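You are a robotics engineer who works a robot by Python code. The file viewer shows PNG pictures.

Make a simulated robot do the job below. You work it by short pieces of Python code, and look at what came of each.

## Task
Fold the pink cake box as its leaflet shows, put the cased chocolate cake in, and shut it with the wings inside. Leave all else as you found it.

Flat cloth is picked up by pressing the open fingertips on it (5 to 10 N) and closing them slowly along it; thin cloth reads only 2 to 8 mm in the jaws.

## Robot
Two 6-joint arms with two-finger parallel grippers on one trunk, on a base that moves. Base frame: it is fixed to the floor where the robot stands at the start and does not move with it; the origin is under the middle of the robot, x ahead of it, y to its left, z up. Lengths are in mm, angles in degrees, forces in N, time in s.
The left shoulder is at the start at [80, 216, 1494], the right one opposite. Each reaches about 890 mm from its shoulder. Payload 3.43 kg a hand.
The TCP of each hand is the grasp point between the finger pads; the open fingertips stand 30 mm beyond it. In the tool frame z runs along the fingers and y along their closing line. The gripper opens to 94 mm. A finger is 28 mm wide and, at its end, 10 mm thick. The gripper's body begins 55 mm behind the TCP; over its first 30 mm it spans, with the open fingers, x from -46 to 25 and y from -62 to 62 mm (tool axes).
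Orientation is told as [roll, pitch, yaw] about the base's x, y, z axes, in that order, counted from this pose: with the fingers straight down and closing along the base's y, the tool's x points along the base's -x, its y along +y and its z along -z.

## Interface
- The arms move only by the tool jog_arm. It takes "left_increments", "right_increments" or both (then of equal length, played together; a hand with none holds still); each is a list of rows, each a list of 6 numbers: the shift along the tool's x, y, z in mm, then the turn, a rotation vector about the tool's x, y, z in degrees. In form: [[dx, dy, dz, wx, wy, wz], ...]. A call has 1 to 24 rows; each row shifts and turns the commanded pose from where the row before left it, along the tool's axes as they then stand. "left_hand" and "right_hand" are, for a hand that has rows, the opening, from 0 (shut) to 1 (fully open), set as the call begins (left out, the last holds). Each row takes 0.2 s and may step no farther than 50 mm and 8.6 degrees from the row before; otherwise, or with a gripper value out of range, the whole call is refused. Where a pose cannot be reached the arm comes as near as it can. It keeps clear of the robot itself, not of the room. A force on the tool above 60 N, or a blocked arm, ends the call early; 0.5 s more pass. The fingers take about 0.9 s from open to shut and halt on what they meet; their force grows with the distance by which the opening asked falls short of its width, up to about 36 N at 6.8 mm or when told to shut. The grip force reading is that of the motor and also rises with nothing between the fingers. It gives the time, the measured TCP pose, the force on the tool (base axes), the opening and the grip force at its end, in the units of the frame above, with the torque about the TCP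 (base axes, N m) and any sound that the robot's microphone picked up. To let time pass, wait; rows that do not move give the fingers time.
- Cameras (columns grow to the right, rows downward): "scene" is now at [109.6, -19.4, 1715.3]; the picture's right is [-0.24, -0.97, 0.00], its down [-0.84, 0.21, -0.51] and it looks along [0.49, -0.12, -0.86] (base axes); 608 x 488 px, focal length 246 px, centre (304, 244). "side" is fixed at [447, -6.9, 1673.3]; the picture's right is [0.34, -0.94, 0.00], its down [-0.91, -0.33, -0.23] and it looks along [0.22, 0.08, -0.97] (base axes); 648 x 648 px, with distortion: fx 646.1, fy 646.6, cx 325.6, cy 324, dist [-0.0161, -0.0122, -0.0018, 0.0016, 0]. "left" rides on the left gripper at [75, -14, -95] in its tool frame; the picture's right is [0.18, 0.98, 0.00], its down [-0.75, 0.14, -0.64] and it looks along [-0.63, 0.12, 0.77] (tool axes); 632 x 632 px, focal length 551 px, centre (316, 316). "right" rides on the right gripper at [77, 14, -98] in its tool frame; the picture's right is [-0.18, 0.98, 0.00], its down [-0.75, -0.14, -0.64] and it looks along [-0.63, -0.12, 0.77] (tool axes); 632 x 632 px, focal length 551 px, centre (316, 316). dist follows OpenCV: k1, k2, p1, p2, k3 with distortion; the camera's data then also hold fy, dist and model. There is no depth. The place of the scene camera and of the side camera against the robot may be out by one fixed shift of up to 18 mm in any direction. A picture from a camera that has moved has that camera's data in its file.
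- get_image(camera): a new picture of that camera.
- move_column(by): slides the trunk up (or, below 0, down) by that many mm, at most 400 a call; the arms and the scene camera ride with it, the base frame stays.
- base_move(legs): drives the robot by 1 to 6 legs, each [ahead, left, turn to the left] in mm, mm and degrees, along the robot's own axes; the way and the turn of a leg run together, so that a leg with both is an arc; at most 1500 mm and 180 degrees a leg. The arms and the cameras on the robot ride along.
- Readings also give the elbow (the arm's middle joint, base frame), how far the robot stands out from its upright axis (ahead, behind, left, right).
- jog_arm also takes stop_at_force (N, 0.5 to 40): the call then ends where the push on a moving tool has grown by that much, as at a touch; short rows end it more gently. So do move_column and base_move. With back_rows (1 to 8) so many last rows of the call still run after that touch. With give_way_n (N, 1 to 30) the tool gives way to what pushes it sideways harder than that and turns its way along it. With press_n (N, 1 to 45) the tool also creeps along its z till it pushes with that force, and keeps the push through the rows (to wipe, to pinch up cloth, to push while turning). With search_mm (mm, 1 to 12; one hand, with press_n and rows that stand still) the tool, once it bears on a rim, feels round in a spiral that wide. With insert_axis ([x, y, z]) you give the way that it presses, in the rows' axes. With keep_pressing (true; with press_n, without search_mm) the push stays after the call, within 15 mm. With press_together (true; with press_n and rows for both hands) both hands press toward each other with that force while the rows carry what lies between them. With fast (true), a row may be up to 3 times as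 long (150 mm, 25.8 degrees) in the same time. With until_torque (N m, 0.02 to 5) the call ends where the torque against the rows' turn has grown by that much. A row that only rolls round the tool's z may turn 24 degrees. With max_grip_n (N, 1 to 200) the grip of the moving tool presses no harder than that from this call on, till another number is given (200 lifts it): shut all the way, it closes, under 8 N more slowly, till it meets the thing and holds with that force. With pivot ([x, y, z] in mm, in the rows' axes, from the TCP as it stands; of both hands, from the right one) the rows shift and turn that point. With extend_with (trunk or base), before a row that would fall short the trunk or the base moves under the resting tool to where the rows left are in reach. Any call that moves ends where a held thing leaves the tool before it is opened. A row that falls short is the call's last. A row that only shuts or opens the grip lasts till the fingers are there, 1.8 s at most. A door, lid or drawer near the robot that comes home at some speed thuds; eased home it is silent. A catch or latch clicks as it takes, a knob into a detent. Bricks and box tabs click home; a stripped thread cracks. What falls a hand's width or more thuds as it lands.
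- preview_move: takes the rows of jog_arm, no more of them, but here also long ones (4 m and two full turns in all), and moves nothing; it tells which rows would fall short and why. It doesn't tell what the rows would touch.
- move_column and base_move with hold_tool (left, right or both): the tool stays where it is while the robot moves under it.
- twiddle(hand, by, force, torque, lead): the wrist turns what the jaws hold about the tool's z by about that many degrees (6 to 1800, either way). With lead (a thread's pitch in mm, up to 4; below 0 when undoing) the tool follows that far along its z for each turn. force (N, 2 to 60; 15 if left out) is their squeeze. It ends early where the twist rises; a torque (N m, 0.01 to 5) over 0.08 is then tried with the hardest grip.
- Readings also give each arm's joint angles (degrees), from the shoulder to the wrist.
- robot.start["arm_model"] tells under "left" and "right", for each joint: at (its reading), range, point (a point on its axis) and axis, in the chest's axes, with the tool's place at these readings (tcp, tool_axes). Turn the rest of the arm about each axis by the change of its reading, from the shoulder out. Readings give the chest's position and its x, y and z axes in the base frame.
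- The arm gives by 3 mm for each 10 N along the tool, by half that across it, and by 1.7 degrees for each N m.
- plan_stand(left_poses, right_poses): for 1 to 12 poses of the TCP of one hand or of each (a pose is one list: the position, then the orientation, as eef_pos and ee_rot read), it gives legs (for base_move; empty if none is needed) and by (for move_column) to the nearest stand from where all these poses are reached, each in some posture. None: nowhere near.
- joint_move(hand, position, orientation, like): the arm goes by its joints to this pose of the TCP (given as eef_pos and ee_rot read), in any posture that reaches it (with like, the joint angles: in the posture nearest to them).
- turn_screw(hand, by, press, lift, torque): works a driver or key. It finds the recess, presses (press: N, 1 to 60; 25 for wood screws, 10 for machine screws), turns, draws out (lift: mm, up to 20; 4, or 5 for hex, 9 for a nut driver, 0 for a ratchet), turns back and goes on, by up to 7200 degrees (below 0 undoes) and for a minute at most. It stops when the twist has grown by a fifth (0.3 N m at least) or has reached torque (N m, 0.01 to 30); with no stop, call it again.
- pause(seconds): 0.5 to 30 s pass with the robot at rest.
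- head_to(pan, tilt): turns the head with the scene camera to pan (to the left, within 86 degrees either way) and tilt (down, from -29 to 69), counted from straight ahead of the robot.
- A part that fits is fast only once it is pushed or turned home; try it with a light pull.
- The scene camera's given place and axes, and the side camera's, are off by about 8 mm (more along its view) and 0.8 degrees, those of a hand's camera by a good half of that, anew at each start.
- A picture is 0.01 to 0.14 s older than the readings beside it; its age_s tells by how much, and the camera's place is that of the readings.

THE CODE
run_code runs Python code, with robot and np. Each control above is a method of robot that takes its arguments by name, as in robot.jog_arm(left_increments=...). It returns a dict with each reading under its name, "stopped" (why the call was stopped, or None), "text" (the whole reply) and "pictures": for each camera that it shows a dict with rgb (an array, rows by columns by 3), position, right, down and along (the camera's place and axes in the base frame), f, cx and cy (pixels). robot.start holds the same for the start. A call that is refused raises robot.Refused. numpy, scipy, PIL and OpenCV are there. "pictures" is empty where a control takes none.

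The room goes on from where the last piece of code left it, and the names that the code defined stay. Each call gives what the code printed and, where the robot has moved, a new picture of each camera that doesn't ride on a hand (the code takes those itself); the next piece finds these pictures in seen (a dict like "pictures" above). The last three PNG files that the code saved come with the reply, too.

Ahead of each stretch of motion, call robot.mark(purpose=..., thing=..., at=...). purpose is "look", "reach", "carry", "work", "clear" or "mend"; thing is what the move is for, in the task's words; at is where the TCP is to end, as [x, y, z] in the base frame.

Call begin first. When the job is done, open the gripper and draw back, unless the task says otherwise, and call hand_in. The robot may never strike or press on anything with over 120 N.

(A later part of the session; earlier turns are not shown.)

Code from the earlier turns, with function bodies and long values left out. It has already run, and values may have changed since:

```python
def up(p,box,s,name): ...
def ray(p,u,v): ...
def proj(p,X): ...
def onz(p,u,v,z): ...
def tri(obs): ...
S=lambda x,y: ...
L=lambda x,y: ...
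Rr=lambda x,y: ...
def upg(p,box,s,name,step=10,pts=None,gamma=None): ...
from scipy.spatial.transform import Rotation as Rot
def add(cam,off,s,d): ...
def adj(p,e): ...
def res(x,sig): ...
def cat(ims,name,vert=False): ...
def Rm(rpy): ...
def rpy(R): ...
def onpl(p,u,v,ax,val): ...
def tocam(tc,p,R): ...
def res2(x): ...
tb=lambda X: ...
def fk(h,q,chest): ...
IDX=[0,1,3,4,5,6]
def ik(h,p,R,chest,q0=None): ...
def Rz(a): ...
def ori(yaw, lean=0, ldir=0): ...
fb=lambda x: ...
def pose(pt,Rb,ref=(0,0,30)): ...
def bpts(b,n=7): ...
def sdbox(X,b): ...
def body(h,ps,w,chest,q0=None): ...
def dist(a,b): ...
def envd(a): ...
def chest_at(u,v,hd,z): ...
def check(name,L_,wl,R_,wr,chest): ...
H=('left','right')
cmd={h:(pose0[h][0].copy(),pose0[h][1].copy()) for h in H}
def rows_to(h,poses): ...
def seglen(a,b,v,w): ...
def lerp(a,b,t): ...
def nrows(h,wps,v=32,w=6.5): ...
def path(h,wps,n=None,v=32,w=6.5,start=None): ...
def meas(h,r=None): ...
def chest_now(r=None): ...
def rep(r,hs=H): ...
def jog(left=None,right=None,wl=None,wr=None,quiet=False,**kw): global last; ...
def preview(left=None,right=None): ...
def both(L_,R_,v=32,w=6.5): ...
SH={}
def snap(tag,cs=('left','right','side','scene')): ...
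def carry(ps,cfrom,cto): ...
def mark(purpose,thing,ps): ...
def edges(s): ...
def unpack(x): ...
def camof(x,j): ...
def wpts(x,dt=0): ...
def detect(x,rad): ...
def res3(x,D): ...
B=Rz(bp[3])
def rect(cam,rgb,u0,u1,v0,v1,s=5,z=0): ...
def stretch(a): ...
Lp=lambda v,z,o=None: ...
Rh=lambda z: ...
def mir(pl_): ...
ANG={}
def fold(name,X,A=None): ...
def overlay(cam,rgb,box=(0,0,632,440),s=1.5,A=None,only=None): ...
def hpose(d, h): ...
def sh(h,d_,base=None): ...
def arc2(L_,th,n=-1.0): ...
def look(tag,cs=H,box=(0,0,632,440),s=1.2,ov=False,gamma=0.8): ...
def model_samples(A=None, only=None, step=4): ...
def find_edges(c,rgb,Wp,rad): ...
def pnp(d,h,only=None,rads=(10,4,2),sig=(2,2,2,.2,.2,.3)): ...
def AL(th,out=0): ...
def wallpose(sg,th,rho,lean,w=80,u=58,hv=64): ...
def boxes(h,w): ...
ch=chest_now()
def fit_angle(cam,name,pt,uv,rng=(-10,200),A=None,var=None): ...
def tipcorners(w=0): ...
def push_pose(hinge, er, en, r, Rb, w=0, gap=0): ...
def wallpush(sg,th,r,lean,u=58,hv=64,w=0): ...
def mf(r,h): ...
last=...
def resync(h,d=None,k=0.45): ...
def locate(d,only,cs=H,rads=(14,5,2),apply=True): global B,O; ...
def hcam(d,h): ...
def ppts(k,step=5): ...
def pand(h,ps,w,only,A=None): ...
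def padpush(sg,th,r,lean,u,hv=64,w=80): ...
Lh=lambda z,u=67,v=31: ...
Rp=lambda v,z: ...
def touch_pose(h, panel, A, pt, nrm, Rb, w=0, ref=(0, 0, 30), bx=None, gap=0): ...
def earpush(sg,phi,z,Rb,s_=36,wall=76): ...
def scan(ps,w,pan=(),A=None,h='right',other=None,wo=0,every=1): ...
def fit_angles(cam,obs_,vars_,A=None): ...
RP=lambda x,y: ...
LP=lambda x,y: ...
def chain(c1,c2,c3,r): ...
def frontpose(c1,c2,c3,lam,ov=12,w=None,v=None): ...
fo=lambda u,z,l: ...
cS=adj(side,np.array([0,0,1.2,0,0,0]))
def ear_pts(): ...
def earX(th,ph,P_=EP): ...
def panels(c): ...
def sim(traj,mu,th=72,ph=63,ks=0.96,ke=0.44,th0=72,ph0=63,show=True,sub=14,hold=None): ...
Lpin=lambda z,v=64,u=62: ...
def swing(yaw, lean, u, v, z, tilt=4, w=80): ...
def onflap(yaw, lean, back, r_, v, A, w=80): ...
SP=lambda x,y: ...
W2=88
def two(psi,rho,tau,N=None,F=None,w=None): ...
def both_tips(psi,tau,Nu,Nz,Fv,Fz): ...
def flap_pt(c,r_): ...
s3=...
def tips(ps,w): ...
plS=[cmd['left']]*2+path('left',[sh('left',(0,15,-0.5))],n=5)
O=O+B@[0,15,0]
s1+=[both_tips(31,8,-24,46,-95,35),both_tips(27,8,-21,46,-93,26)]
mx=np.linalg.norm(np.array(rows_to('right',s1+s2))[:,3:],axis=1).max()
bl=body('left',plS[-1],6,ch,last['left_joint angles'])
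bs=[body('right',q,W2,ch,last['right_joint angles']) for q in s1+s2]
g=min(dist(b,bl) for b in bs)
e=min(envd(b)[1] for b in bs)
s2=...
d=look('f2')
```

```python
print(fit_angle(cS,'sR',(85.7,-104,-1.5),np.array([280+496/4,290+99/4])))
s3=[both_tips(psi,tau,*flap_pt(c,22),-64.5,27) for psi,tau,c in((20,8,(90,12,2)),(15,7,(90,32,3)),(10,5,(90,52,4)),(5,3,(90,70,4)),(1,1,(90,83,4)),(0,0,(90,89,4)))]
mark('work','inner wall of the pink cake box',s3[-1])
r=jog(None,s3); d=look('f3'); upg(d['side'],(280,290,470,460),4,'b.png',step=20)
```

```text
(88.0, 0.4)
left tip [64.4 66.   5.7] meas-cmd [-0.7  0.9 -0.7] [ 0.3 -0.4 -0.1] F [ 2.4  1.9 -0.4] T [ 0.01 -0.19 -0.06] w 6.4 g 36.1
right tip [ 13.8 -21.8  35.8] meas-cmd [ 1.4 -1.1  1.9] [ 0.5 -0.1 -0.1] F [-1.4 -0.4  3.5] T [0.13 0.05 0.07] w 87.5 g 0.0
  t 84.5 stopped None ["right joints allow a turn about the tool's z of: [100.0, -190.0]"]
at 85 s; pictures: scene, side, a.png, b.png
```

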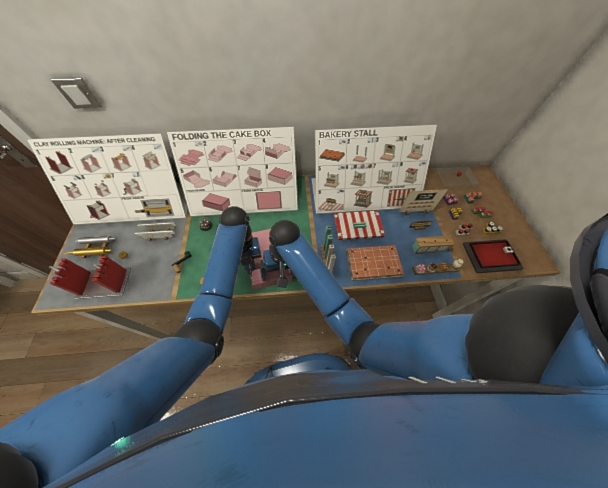

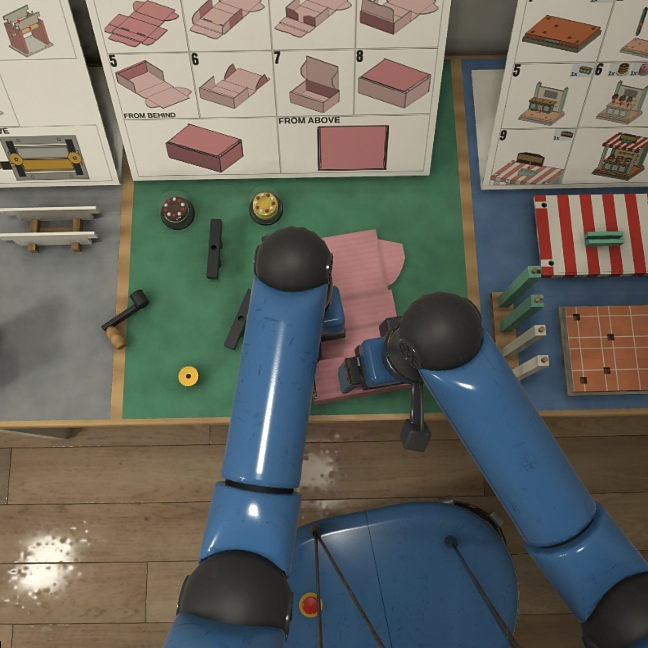

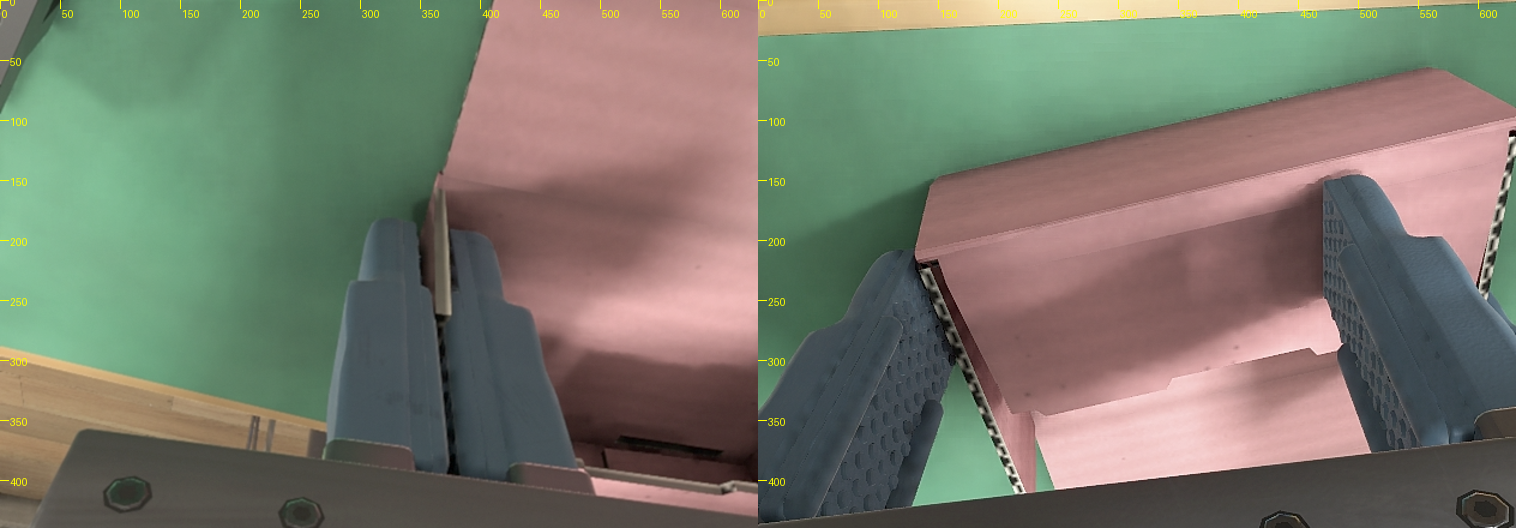

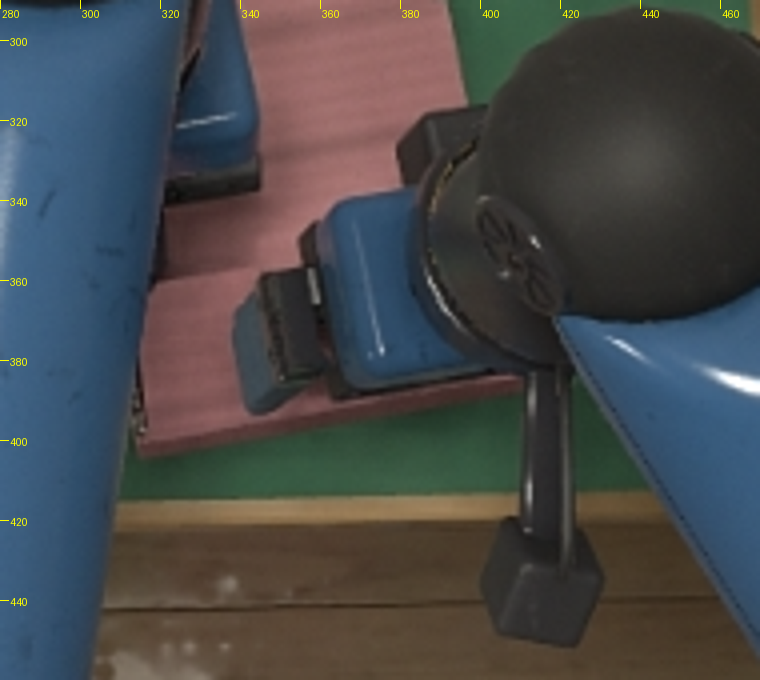

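```python
ANG.update(sL=88,sR=88,eL=90,eR=90,front=90,top=86,inner=2)
cmd['right']=sh('right',(0.8,-1.0,0))
W3=42
t1=[two(-5,8,-1.5,N=(27,16,39.5)),two(-12,8,-3,N=(27,8,39))]
t2=[two(ps_,rho,tau,N=(u_,v_,z_),w=W3) for ps_,rho,tau,u_,v_,z_ in((-15,8,-4,21,-23,37),(-19,8,-5,23,-32,38),(-24,8,-6,25,-39,38.5),(-31,8,-7,26,-43,38.5),(-39,8,-8,26,-44,38.5),(-47,8,-9,26,-44,38.5),(-55,8,-10,26,-44,38.5),(-63,8,-11,26,-43,38.5),(-71,8,-12,27,-42,38.5),(-79,8,-12,28,-42,38),(-86,8,-12,29,-42,37),(-90,8,-12,30,-42,35))]
tips(t1,W2); tips(t2,W3)
scan(t1,W2,['sR','front','top'],wo=6); scan(t2,W3,['sR','front','top'],wo=6)
t3=[two(-90,rho,-12,N=(u_,-42,z_),w=W3) for rho,u_,z_ in((5,30,30),(2,29,25),(0,27,21))]+[two(-90,0,-12,N=(22.2,-42,15),w=W3)]
scan(t3,W3,['sR','front','top'],wo=6)
print(np.linalg.norm(np.array(rows_to('right',t1+t2+t3))[:,3:],axis=1).max()); pv=preview(None,t1+t2+t3)
```

```text
N [27. 16. 39.] F [ 19. -71.  27.] | N [27.  8. 39.] F [  9. -77.  27.] | 
N [ 21. -23.  37.] F [ 10. -63.  31.] | N [ 23. -32.  38.] F [  9. -71.  32.] | N [ 25. -39.  38.] F [  8. -77.  33.] | N [ 26. -43.  38.] F [  5. -79.  33.] | N [ 26. -44.  38.] F [ -0. -76.  33.] | N [ 26. -44.  38.] F [ -4. -72.  33.] | N [ 26. -44.  38.] F [ -8. -68.  33.] | N [ 26. -43.  38.] F [-11. -62.  33.] | N [ 27. -42.  38.] F [-12. -56.  33.] | N [ 28. -42.  38.] F [-13. -50.  32.] | N [ 29. -42.  37.] F [-12. -45.  31.] | N [ 30. -42.  35.] F [-12. -42.  29.] | 
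0 [  9. -26.  34.] gap 22 ('posts', 81) m 13 e 0 {'sR': 3, 'front': 0, 'top': -1}
1 [  4. -32.  34.] gap 23 ('posts', 75) m 12 e 0 {'sR': 9, 'front': 0, 'top': -1}
0 [  2. -40.  36.] gap 33 ('posts', 68) m 11 e 0 {'sR': -5, 'front': -6, 'top': -3}
1 [  3. -47.  37.] gap 40 ('posts', 58) m 11 e 0 {'sR': 2, 'front': -1, 'top': -2}
2 [  4. -53.  38.] gap 48 ('posts', 51) m 11 e 0 {'sR': 7, 'front': 1, 'top': -1}
3 [  3. -54.  38.] gap 52 ('posts', 46) m 11 e 0 {'sR': 8, 'front': 3, 'top': 0}
4 [  2. -52.  38.] gap 52 ('posts', 46) m 12 e 0 {'sR': 8, 'front': 5, 'top': 1}
5 [  1. -48.  38.] gap 51 ('posts', 48) m 13 e 0 {'sR': 7, 'front': 5, 'top': 2}
6 [  1. -45.  38.] gap 48 ('posts', 51) m 14 e 0 {'sR': 8, 'front': 5, 'top': 5}
7 [  1. -40.  39.] gap 40 ('posts', 58) m 16 e 0 {'sR': 11, 'front': 8, 'top': 8}
8 [  2. -36.  39.] gap 31 ('posts', 61) m 18 e 0 {'sR': 15, 'front': 9, 'top': 9}
9 [  5. -33.  38.] gap 24 ('posts', 65) m 19 e 0 {'sR': 19, 'front': 9, 'top': 10}
10 [  7. -30.  37.] gap 18 ('posts', 70) m 21 e 0 {'sR': 21, 'front': 9, 'top': 10}
11 [  9. -28.  35.] gap 16 ('posts', 74) m 22 e 0 {'sR': 21, 'front': 8, 'top': 9}
0 [  9. -28.  32.] gap 15 ('posts', 74) m 20 e 0 {'sR': 20, 'front': 8, 'top': 9}
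1 [  8. -28.  28.] gap 14 ('posts', 75) m 18 e 0 {'sR': 19, 'front': 9, 'top': 10}
2 [  6. -28.  24.] gap 15 ('posts', 75) m 17 e 0 {'sR': 17, 'front': 12, 'top': 12}
3 [  1. -28.  18.] gap 18 ('posts', 75) m 17 e 0 {'sR': 16, 'front': 16, 'top': 16}
7.999999999999995
PREVIEW ['every row is in reach']
at 85 s; pictures: scene, side
```

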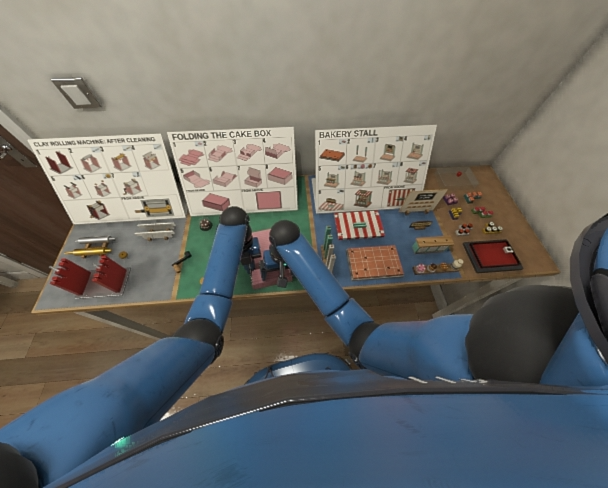

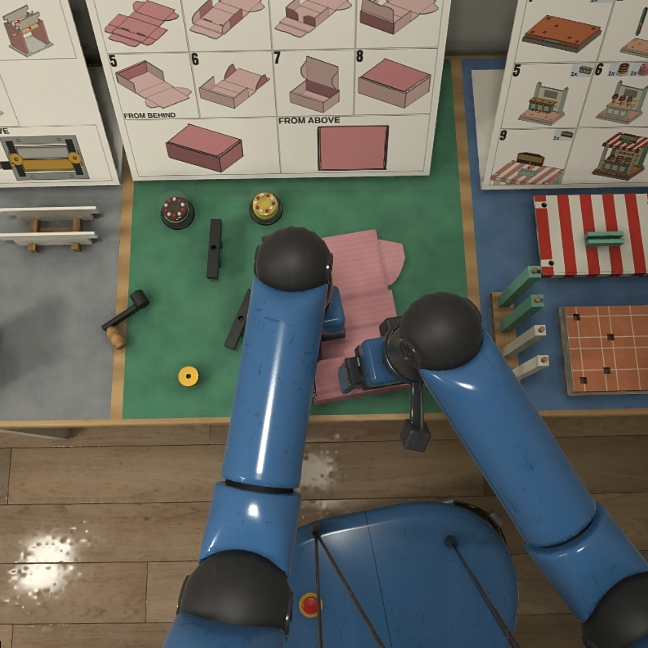

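```python
t2=[two(ps_,rho,tau,N=(u_,v_,z_),w=W3) for ps_,rho,tau,u_,v_,z_ in((-15,8,-4,22,-28,37.3),(-19,8,-5,24,-38,38),(-25,8,-6.5,26,-42,38.5),(-32,8,-8,27,-44,38.5),(-39,8,-9.5,27,-44,38.5),(-47,8,-11,27,-44,38.5),(-55,8,-12.5,27,-44,38.5),(-63,8,-14,27,-43,38.5),(-71,8,-15.5,27,-41,38.5),(-79,8,-17,28,-39,38),(-86,8,-17,29,-38,37),(-90,7,-17,30,-38,34))]
mark('work','inner wall of the pink cake box',t2[-1])
r=jog(None,t1,quiet=True); r=jog(None,t2,wr=W3); d=look('f4'); upg(d['side'],(280,290,470,460),4,'b.png',step=20)
```

```text
left tip [64.7 65.6  6.3] meas-cmd [-0.4  0.5 -0.1] [ 0.3 -0.2  0. ] F [0.9 0.  0.3] T [-0.01 -0.11 -0.02] w 6.4 g 35.6
right tip [  7.8 -24.6  36.9] meas-cmd [-0.8  0.1  1. ] [ 0.   0.2 -0.3] F [-0.2 -1.2  3.3] T [-0.05 -0.03  0.01] w 41.5 g 0.1
  t 88.2 stopped None ["right joints allow a turn about the tool's z of: [60.0, -280.0]"]
at 88 s; pictures: scene, side, a.png, b.png
```

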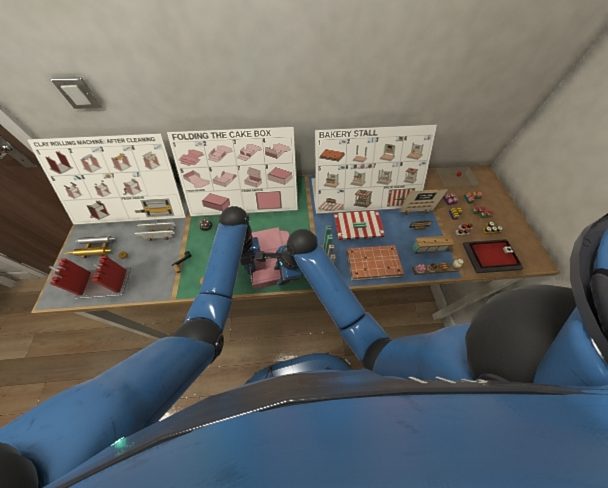

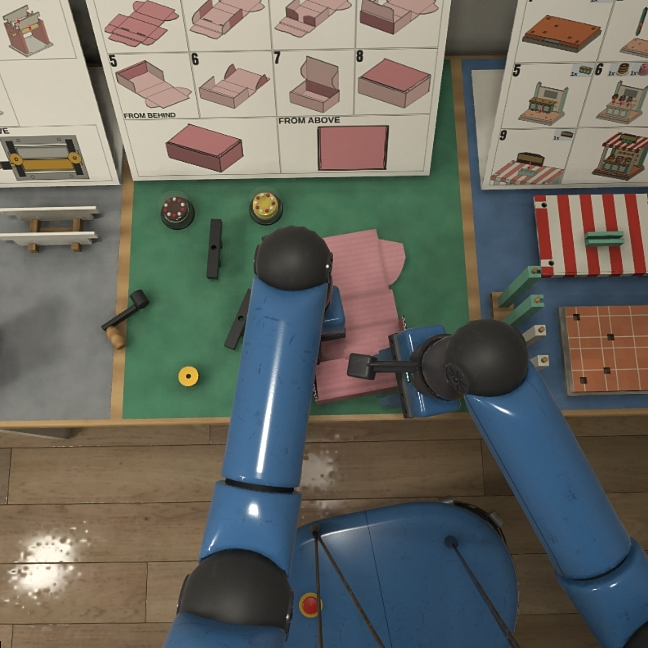

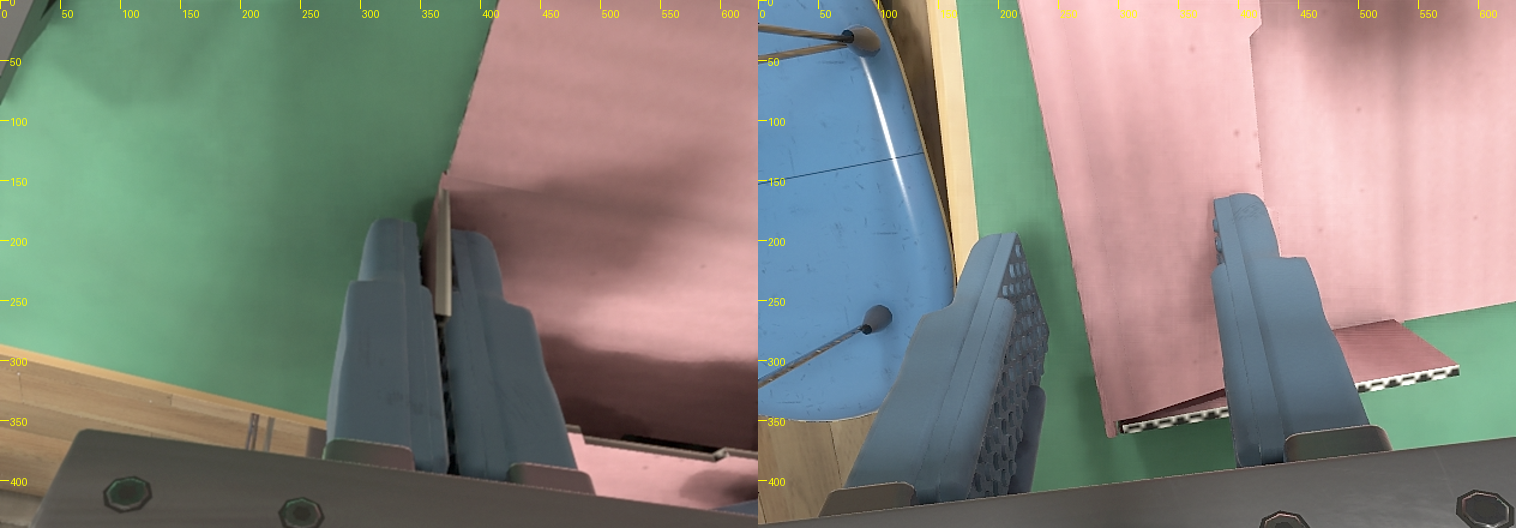

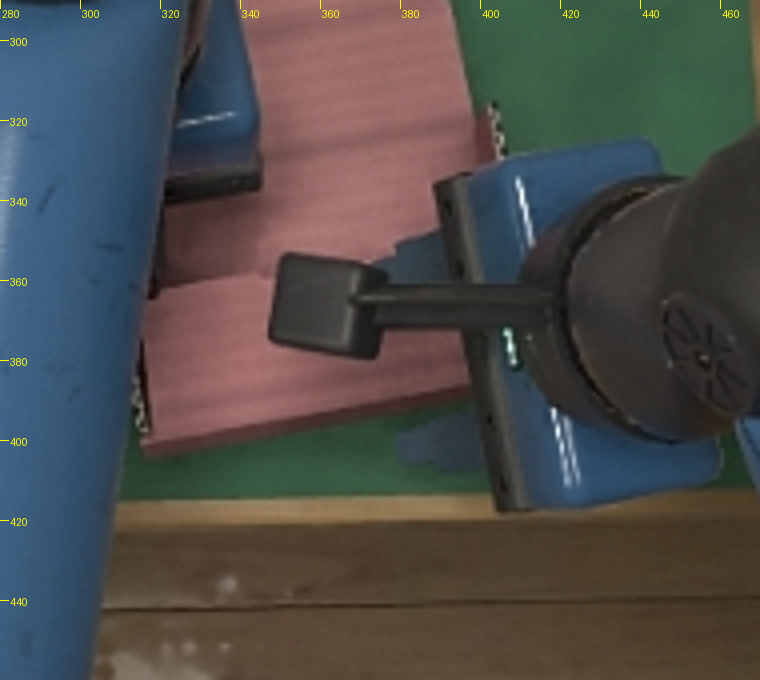

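```python
t3=[two(-90,rho,-17,N=(u_,-38,z_),w=W3) for rho,u_,z_ in((4,30,28),(2,29,23))]
mark('work','inner wall of the pink cake box',t3[-1])
r=jog(None,t3); d1=snap('f5')
t4=[two(-90,rho,-17,N=(u_,-38,z_),w=26) for rho,u_,z_ in((1,20,19),(0,18.5,16))]
r=jog(None,t4+[t4[-1]],wr=26); d=look('f6')
cat([upg(d1[h],(0,0,632,440),1.2,'tmp_.jpg',step=50,gamma=0.8) for h in H],'b.png')
```

```text
left tip [64.5 65.5  6.4] meas-cmd [-0.5  0.3 -0.1] [ 0.5 -0.1  0. ] F [-0.4 -1.5  1.1] T [ 0.02  0.02 -0.01] w 6.4 g 36.3
right tip [  7.3 -24.3  28.5] meas-cmd [-0.8  0.4  1.6] [ 0.2 -0.3 -0.1] F [0.3 0.9 3.7] T [ 0.02 -0.09 -0.03] w 41.7 g 0.0
  t 88.9 stopped None ["right joints allow a turn about the tool's z of: [60.0, -280.0]"]
left tip [64.  65.6  6.4] meas-cmd [-0.9  0.4 -0.1] [ 0.4  0.1 -0.5] F [-2.9 -1.1  1.2] T [-0.06 -0.14 -0.3 ] w 6.4 g 36.3
right tip [  5.  -24.   21.9] meas-cmd [-0.8  0.8  1.4] [-0.1 -0.6 -0.1] F [1.8 1.1 2.8] T [-0.   -0.14  0.06] w 26.4 g 1.6
  t 89.8 stopped None ["right joints allow a turn about the tool's z of: [60.0, -280.0]"]
at 90 s; pictures: scene, side, a.png, b.png
```

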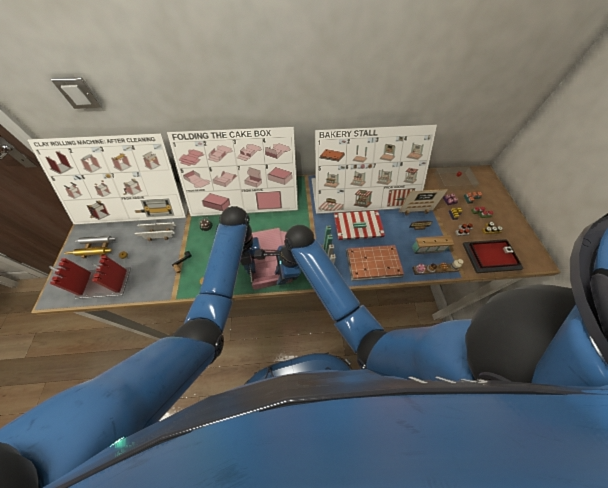

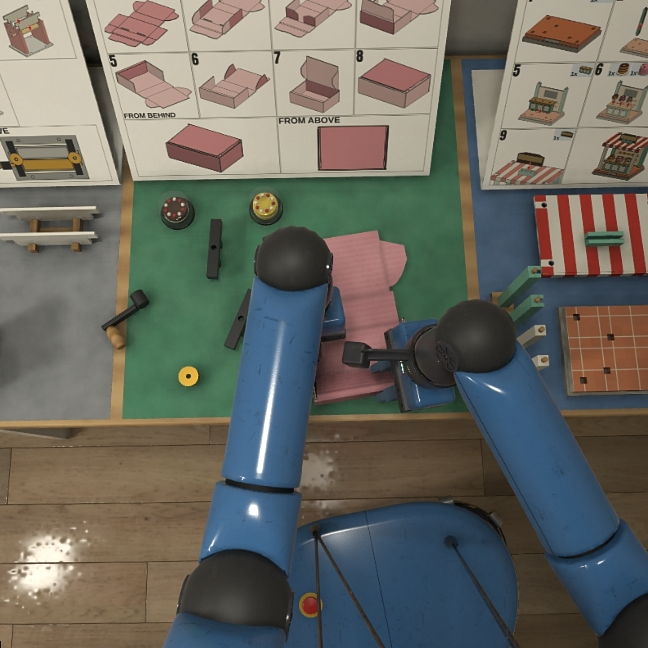

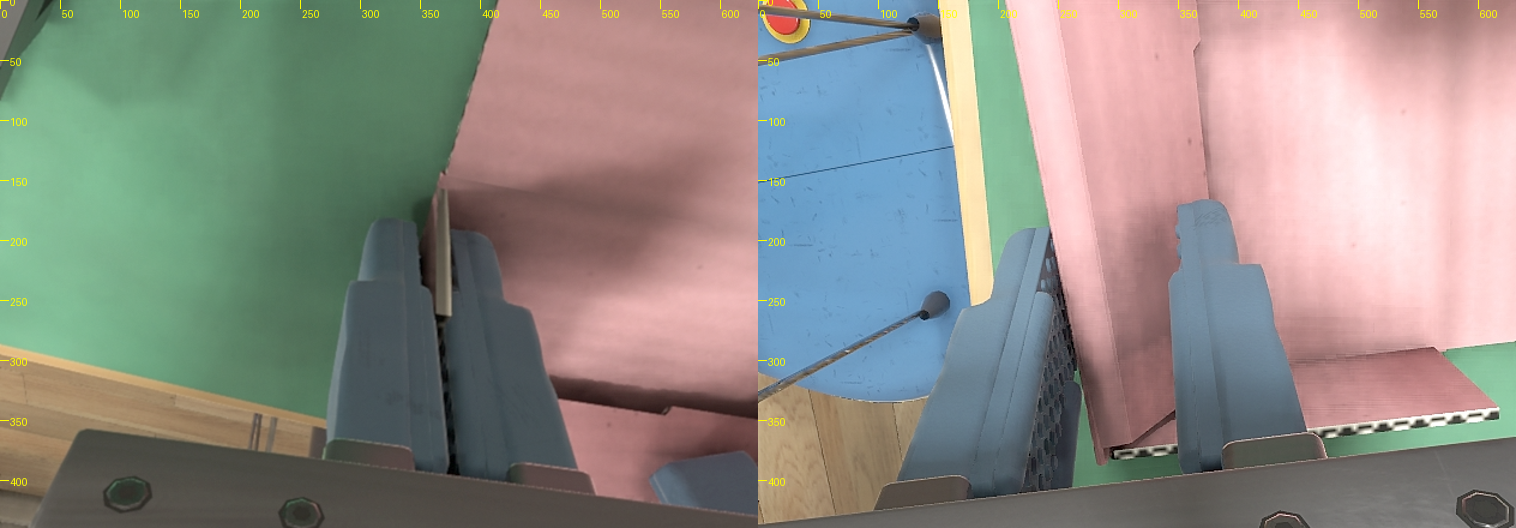

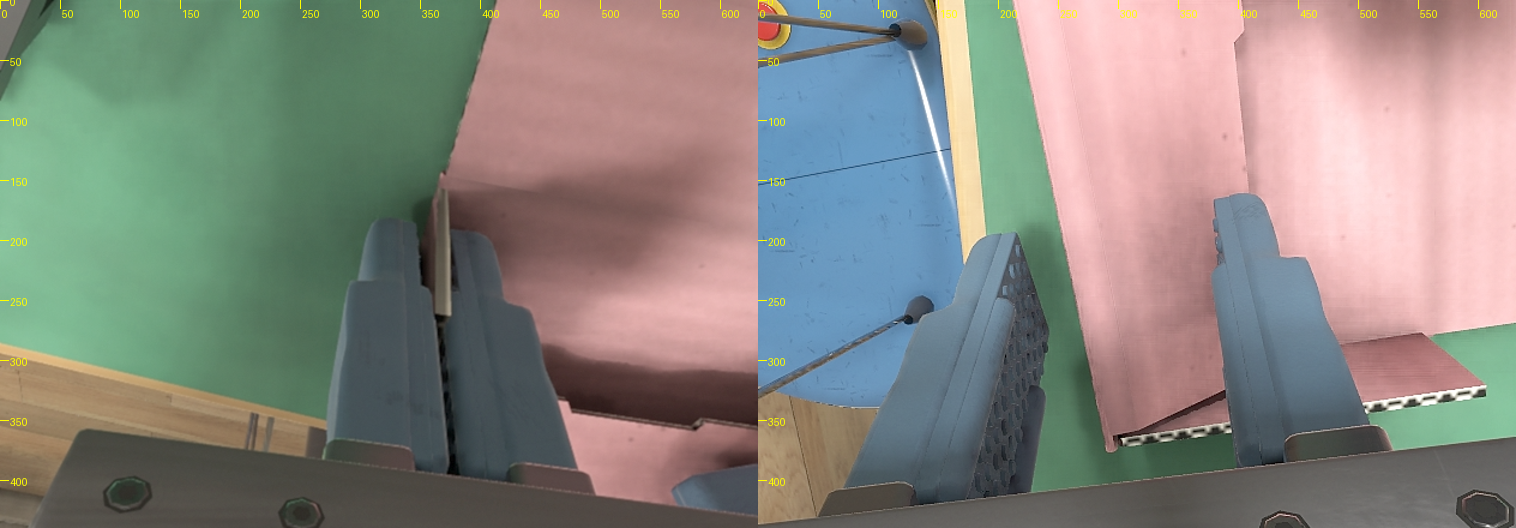

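```python
t5=[two(-90,0,tau,N=(u_,-37,z_),w=26) for tau,u_,z_ in((-14,18,10),(-11,16.5,5.5))]
mark('work','inner wall of the pink cake box',t5[-1])
r=jog(None,t5)
r=jog(None,[two(-90,0,-11,N=(14.2,-37,5.5),w=26)]*5,wr=0); d=look('f7')
upg(d['side'],(280,290,470,460),4,'b.png',step=20)
```

```text
left tip [63.9 65.7  6.4] meas-cmd [-1.   0.5 -0.1] [ 0.4  0.1 -0.4] F [-3.5 -0.4  1.8] T [-0.02 -0.1  -0.25] w 6.4 g 35.8
right tip [  2.9 -24.   10.5] meas-cmd [-0.8 -0.7  1.8] [ 0.1 -0.2 -0.2] F [ 3.4 -0.9  4. ] T [-0.08 -0.15  0.05] w 26.4 g 0.7
  t 90.6 stopped None ["right joints allow a turn about the tool's z of: [50.0, -280.0]"]
left tip [63.8 65.9  6.5] meas-cmd [-1.   0.8 -0. ] [0.2 0.1 0.2] F [-0.5  1.2 -0.2] T [-0.07  0.03 -0.07] w 6.4 g 35.7
right tip [ -1.9 -22.5  12.1] meas-cmd [-3.8  0.8  3.4] [ 0.1 -1.3 -0.5] F [-1.1 -1.5  8.1] T [ 0.08 -0.66 -0.1 ] w 12.9 g 36.2
  t 91.6 stopped None ['left_mean force: [-1.03, 0.49, 0.52]', 'right_mean force: [0.34, -1.85, 7.62]', "right joints allow a turn about the tool's z of: [50.0, -280.0]"]
at 92 s; pictures: scene, side, a.png, b.png
```

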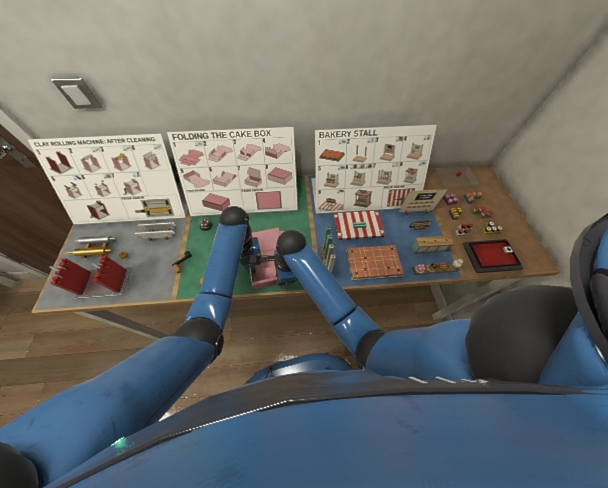

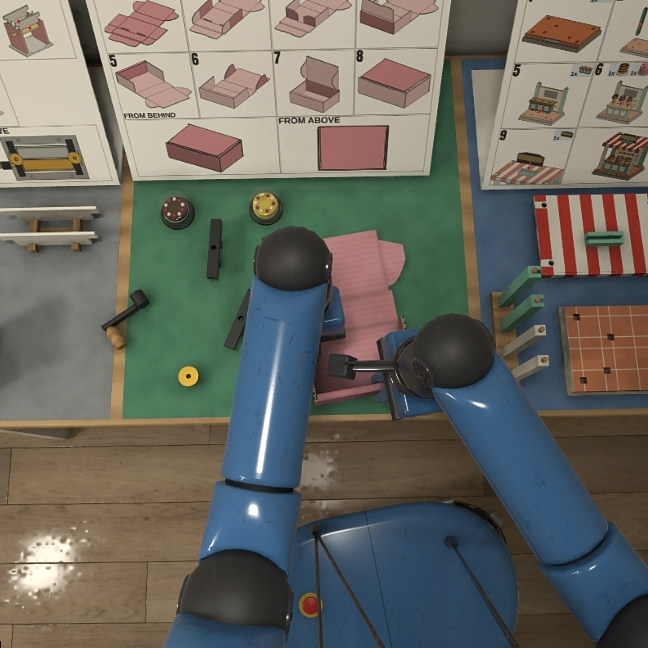

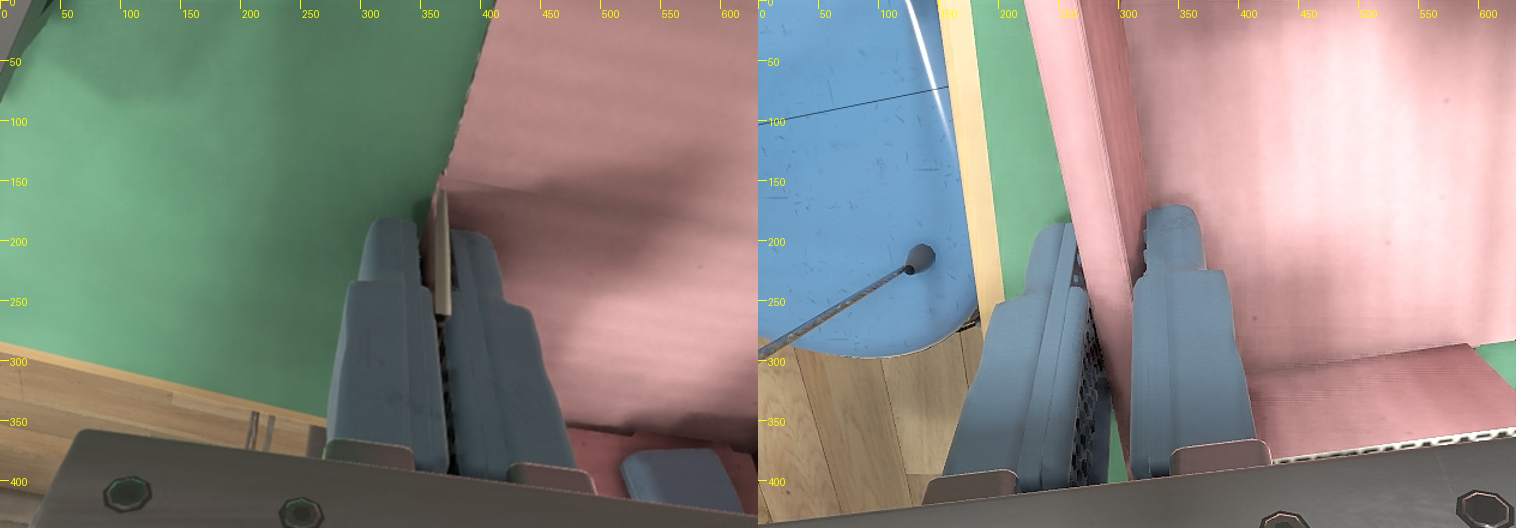

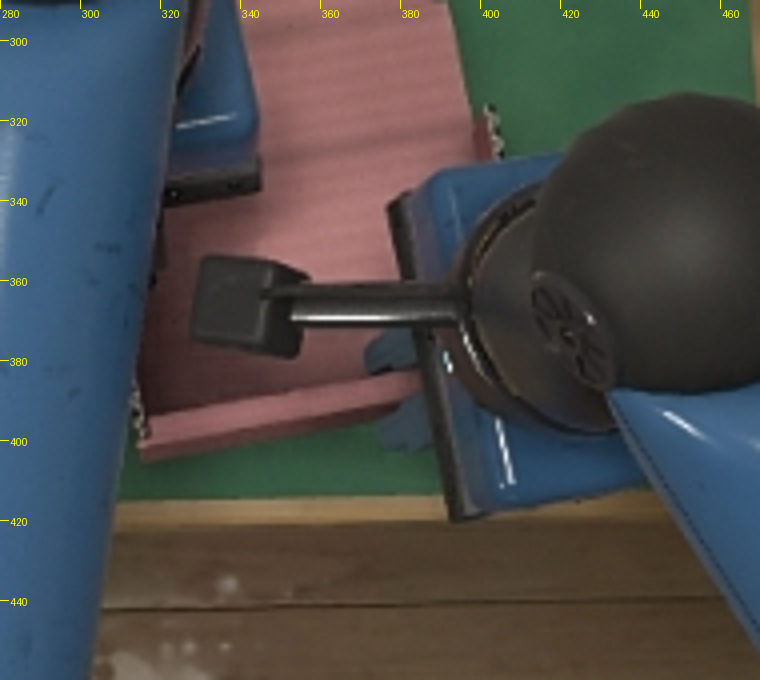

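```python
C=locate(d,['wR','lid','back'],('side','left'),rads=(8,3,2))
ANG.update(front=90,top=90,inner=90)
cRr=hcam(d,'right')
cat([upg(d['left'],(460,330,632,430),4.3,'tmp_.jpg',step=20,gamma=0.6),upg(SH['f2']['left'],(460,330,632,430),4.3,'tmp_.jpg',step=20,gamma=0.6)],'a.png')
cat([upg(d['right'],(200,0,400,260),3.7,'tmp_.jpg',step=20,gamma=1.3),overlay(cRr,d['right']['rgb'],(200,0,400,260),3.7,only=['front','top','inner','slL'])],'b.png')
overlay(cS,d['side']['rgb'],(300,360,400,420),10,only=['top']).save('c.png')
```

```text
locate n [44, 8] res 0.19 move [-0.93  2.16 -0.34] cam [-0.1  0.2 -0.   0.2 -0.4  0.1]
at 92 s; pictures: a.png, b.png, c.png
```

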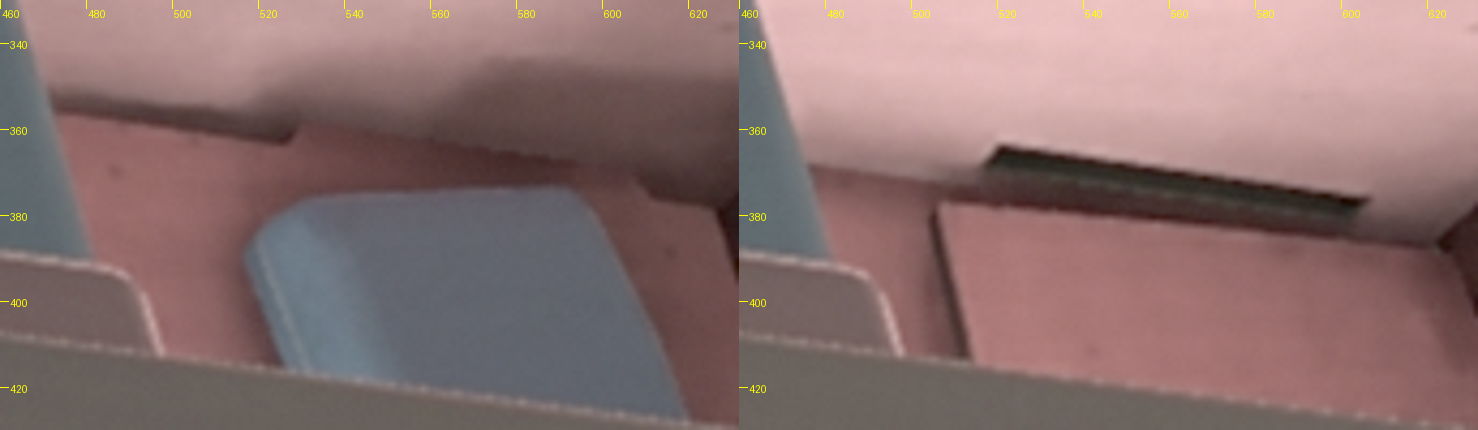

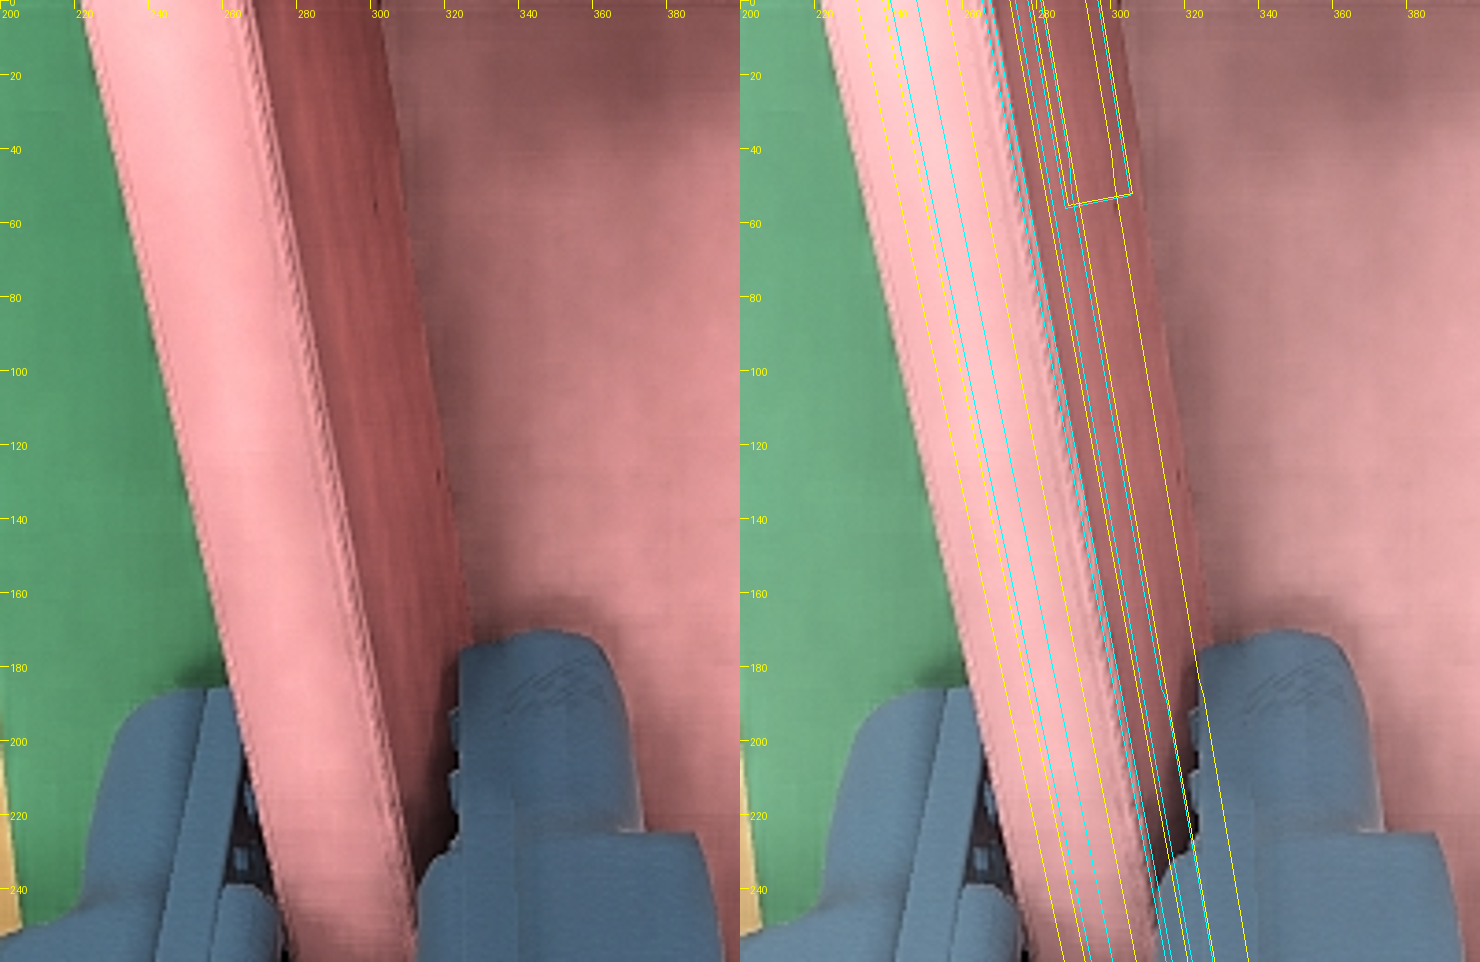

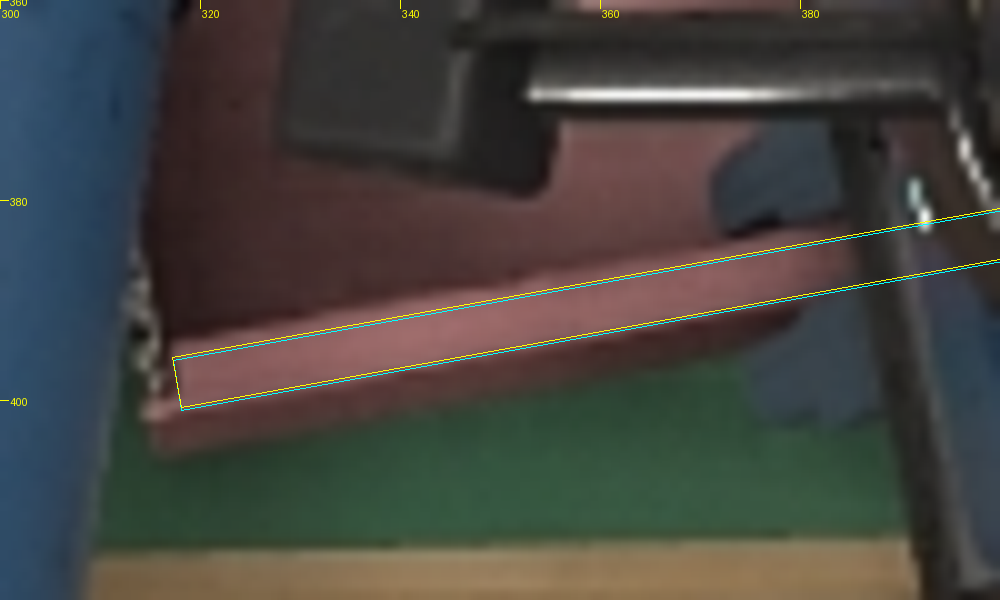

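```python
def rot_about(ps,pt,axis,ang):
    Rw=Rot.from_rotvec(np.radians(ang)*(B@np.array(axis,float))).as_matrix(); c=fb(pt); return c+Rw@(ps[0]-c),Rw@ps[1]
b0=sh('right',(-2.5,0.5,1))
t6=[rot_about(b0,(-3.5,0,40),(0,1,0),a) for a in (3,6,9)]
g=dist(body('right',t6[-1],13,ch,last['right_joint angles']),body('left',meas('left'),6,ch,last['left_joint angles'])); print(g)
pv=preview(None,t6)
if g>10 and 'every row' in pv['text']:
    mark('work','tabs of the pink cake box',t6[-1])
    r=jog(None,t6); d=look('f8')
    cat([upg(d['left'],(460,330,632,430),4.3,'tmp_.jpg',step=20,gamma=0.6),upg(d['right'],(200,0,400,260),2.5,'tmp_.jpg',step=20,gamma=1.3)],'b.png')
```

```text
-2.641985611828332
PREVIEW ['every row is in reach']
at 92 s; pictures: scene, side
```

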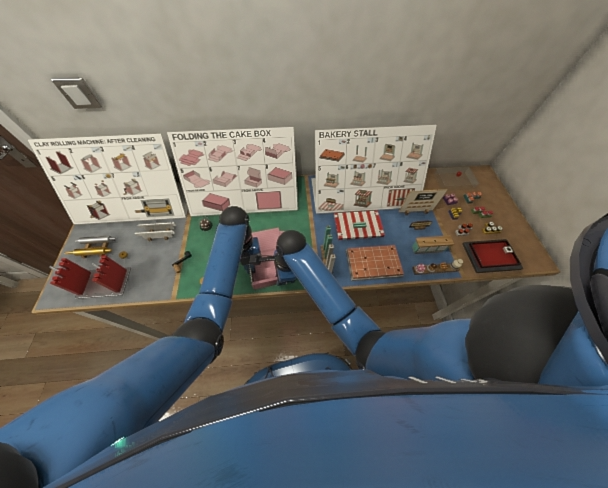

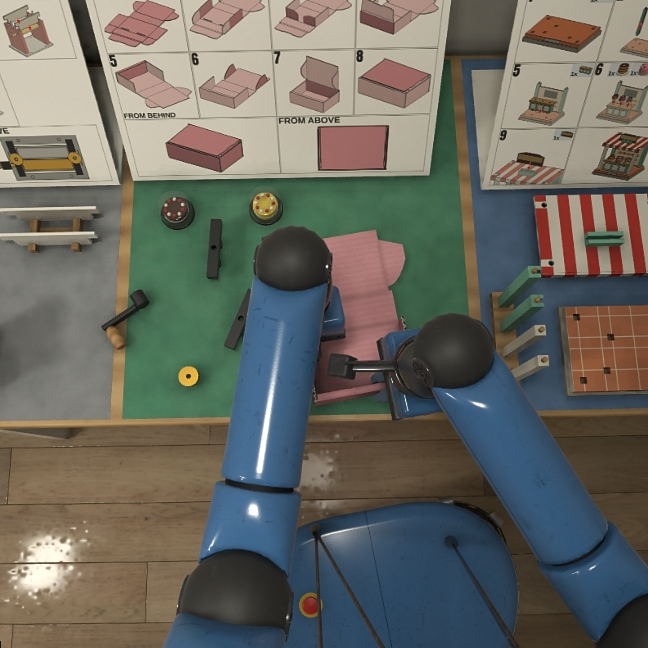

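```python
def ikpath(h,ps,q=None):
    q=last[h+'_joint angles'] if q is None else q
    for x in ps:
        q,e,m=ik(h,*x,ch,q); print(q[IDX].round(),'e',round(e),'m',round(m))
    return q
for yaw,q0 in ((-180,None),(0,[-20,20,0,70,0,-95,20])):
    g0=pose((185,59.5,8),ori(yaw)); print(yaw); ikpath('left',[rot_about(g0,(88,0,-1.5),(0,-1,0),a) for a in (0,20,40,55,70,80,88)],q0)
g1=pose((69,-59.5,96),ori(0,8,180)); print('R'); ikpath('right',[rot_about(g1,(88,0,42.8),(0,-1,0),a) for a in (0,20,40,55,64)],[-20,10,0,95,0,-100,20])
oH=ori(-180,24,100); Hl=lambda z:pose((185,36,z),oH,(0,-10,30.5))
check('hold',Hl(0),0,wallpose(-1,-2,34,3.3,64,185,59.5),64,ch); check('hold',Hl(0),0,wallpose(-1,95,29,24,64,185,59.5),64,ch)
```

```text
-180
[ -17.   36.   49.    0.  -85. -164.] e 0 m 8
[ -20.   19.   80.   -7.  -80. -161.] e 0 m 11
[ -24.    5.   97.  -17.  -65. -154.] e 0 m 18
[ -29.   -4.  101.  -30.  -50. -142.] e 0 m 30
[ -33.  -11.  100.  -57.  -38. -116.] e 0 m 47
[-37. -13.  95. -84. -36. -90.] e 0 m 52
[ -39.  -14.   89. -104.  -40.  -70.] e 0 m 52
0
[-17.  36.  49.   0. -85.  16.] e 0 m 30
[-20.  19.  80.  -7. -80.  19.] e 0 m 35
[-24.   5.  97. -17. -65.  26.] e 0 m 50
[-29.  -4. 101. -30. -50.  38.] e 0 m 46
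[-33. -11. 100. -57. -38.  64.] e 0 m 47
[-37. -13.  95. -84. -36.  90.] e 0 m 52
[ -39.  -14.   89. -104.  -40.  110.] e 0 m 52
R
[ -22.   11.  103.   -3. -107.   21.] e 0 m 8
[-28.  -3. 114. -13. -86.  26.] e 0 m 29
[-36. -15. 113. -30. -60.  43.] e 0 m 34
[-42. -19. 105. -56. -47.  68.] e 0 m 42
[-45. -19.  97. -76. -44.  89.] e 0 m 47
hold: gap 32 | L ('bar1', 34) low 60 q [-11.  30.  56.  23. -78. 187.] e0 m-15 | R ('posts', 73) low 81 q [-15.  35.  49.   3. -83.  14.] e0 m32
hold: gap 17 | L ('bar1', 34) low 60 q [-11.  30.  56.  23. -78. 187.] e0 m-15 | R ('posts', 62) low 98 q [-10.  32.  59.  24. -86.   9.] e0 m29
at 92 s; pictures: none, as the robot has not moved
```

```python
oH=ori(-165,24,105); Hl=lambda z:pose((185,36,z),oH,(0,-10,30.5))
pl=[cmd['left'],sh('left',(12,0,3)),sh('left',(36,0,6)),sh('left',(52,-2,8))]
mark('reach','lid of the pink cake box',Hl(8))
r=jog(pl,None,wl=18,quiet=True)
pl=path('left',[Hl(8)])
b0=sh('right',(-2.5,0.5,0.5))
t6=[b0]+[rot_about(b0,(-3.5,0,40),(0,1,0),a) for a in (2,4,6,8,9)]
mark('work','tabs of the pink cake box',t6[-1])
r=jog(pl,t6,wl=0); d=look('f8')
cat([upg(d['side'],(280,290,470,460),3.8,'tmp_.jpg',step=20),upg(d['right'],(200,0,400,260),2.5,'tmp_.jpg',step=20,gamma=1.3)],'b.png')
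```

```text
left tip [186.7  27.8  11. ] meas-cmd [-0.5  0.3 -1.4] [ 0.4  0.1 -0.3] F [1.1 0.1 0.5] T [ 0.02  0.01 -0.04] w 0.0 g 25.6
right tip [ -3.2 -24.4  12.1] meas-cmd [1.  0.5 3.2] [ 0.2 -1.7 -0.5] F [ 2.2 -0.7  8.3] T [ 0.17 -0.86 -0.19] w 12.6 g 35.9
  t 94.7 stopped None ["left joints allow a turn about the tool's z of: [10.0, -320.0]", "right joints allow a turn about the tool's z of: [50.0, -280.0]"]
at 95 s; pictures: scene, side, a.png, b.png
```

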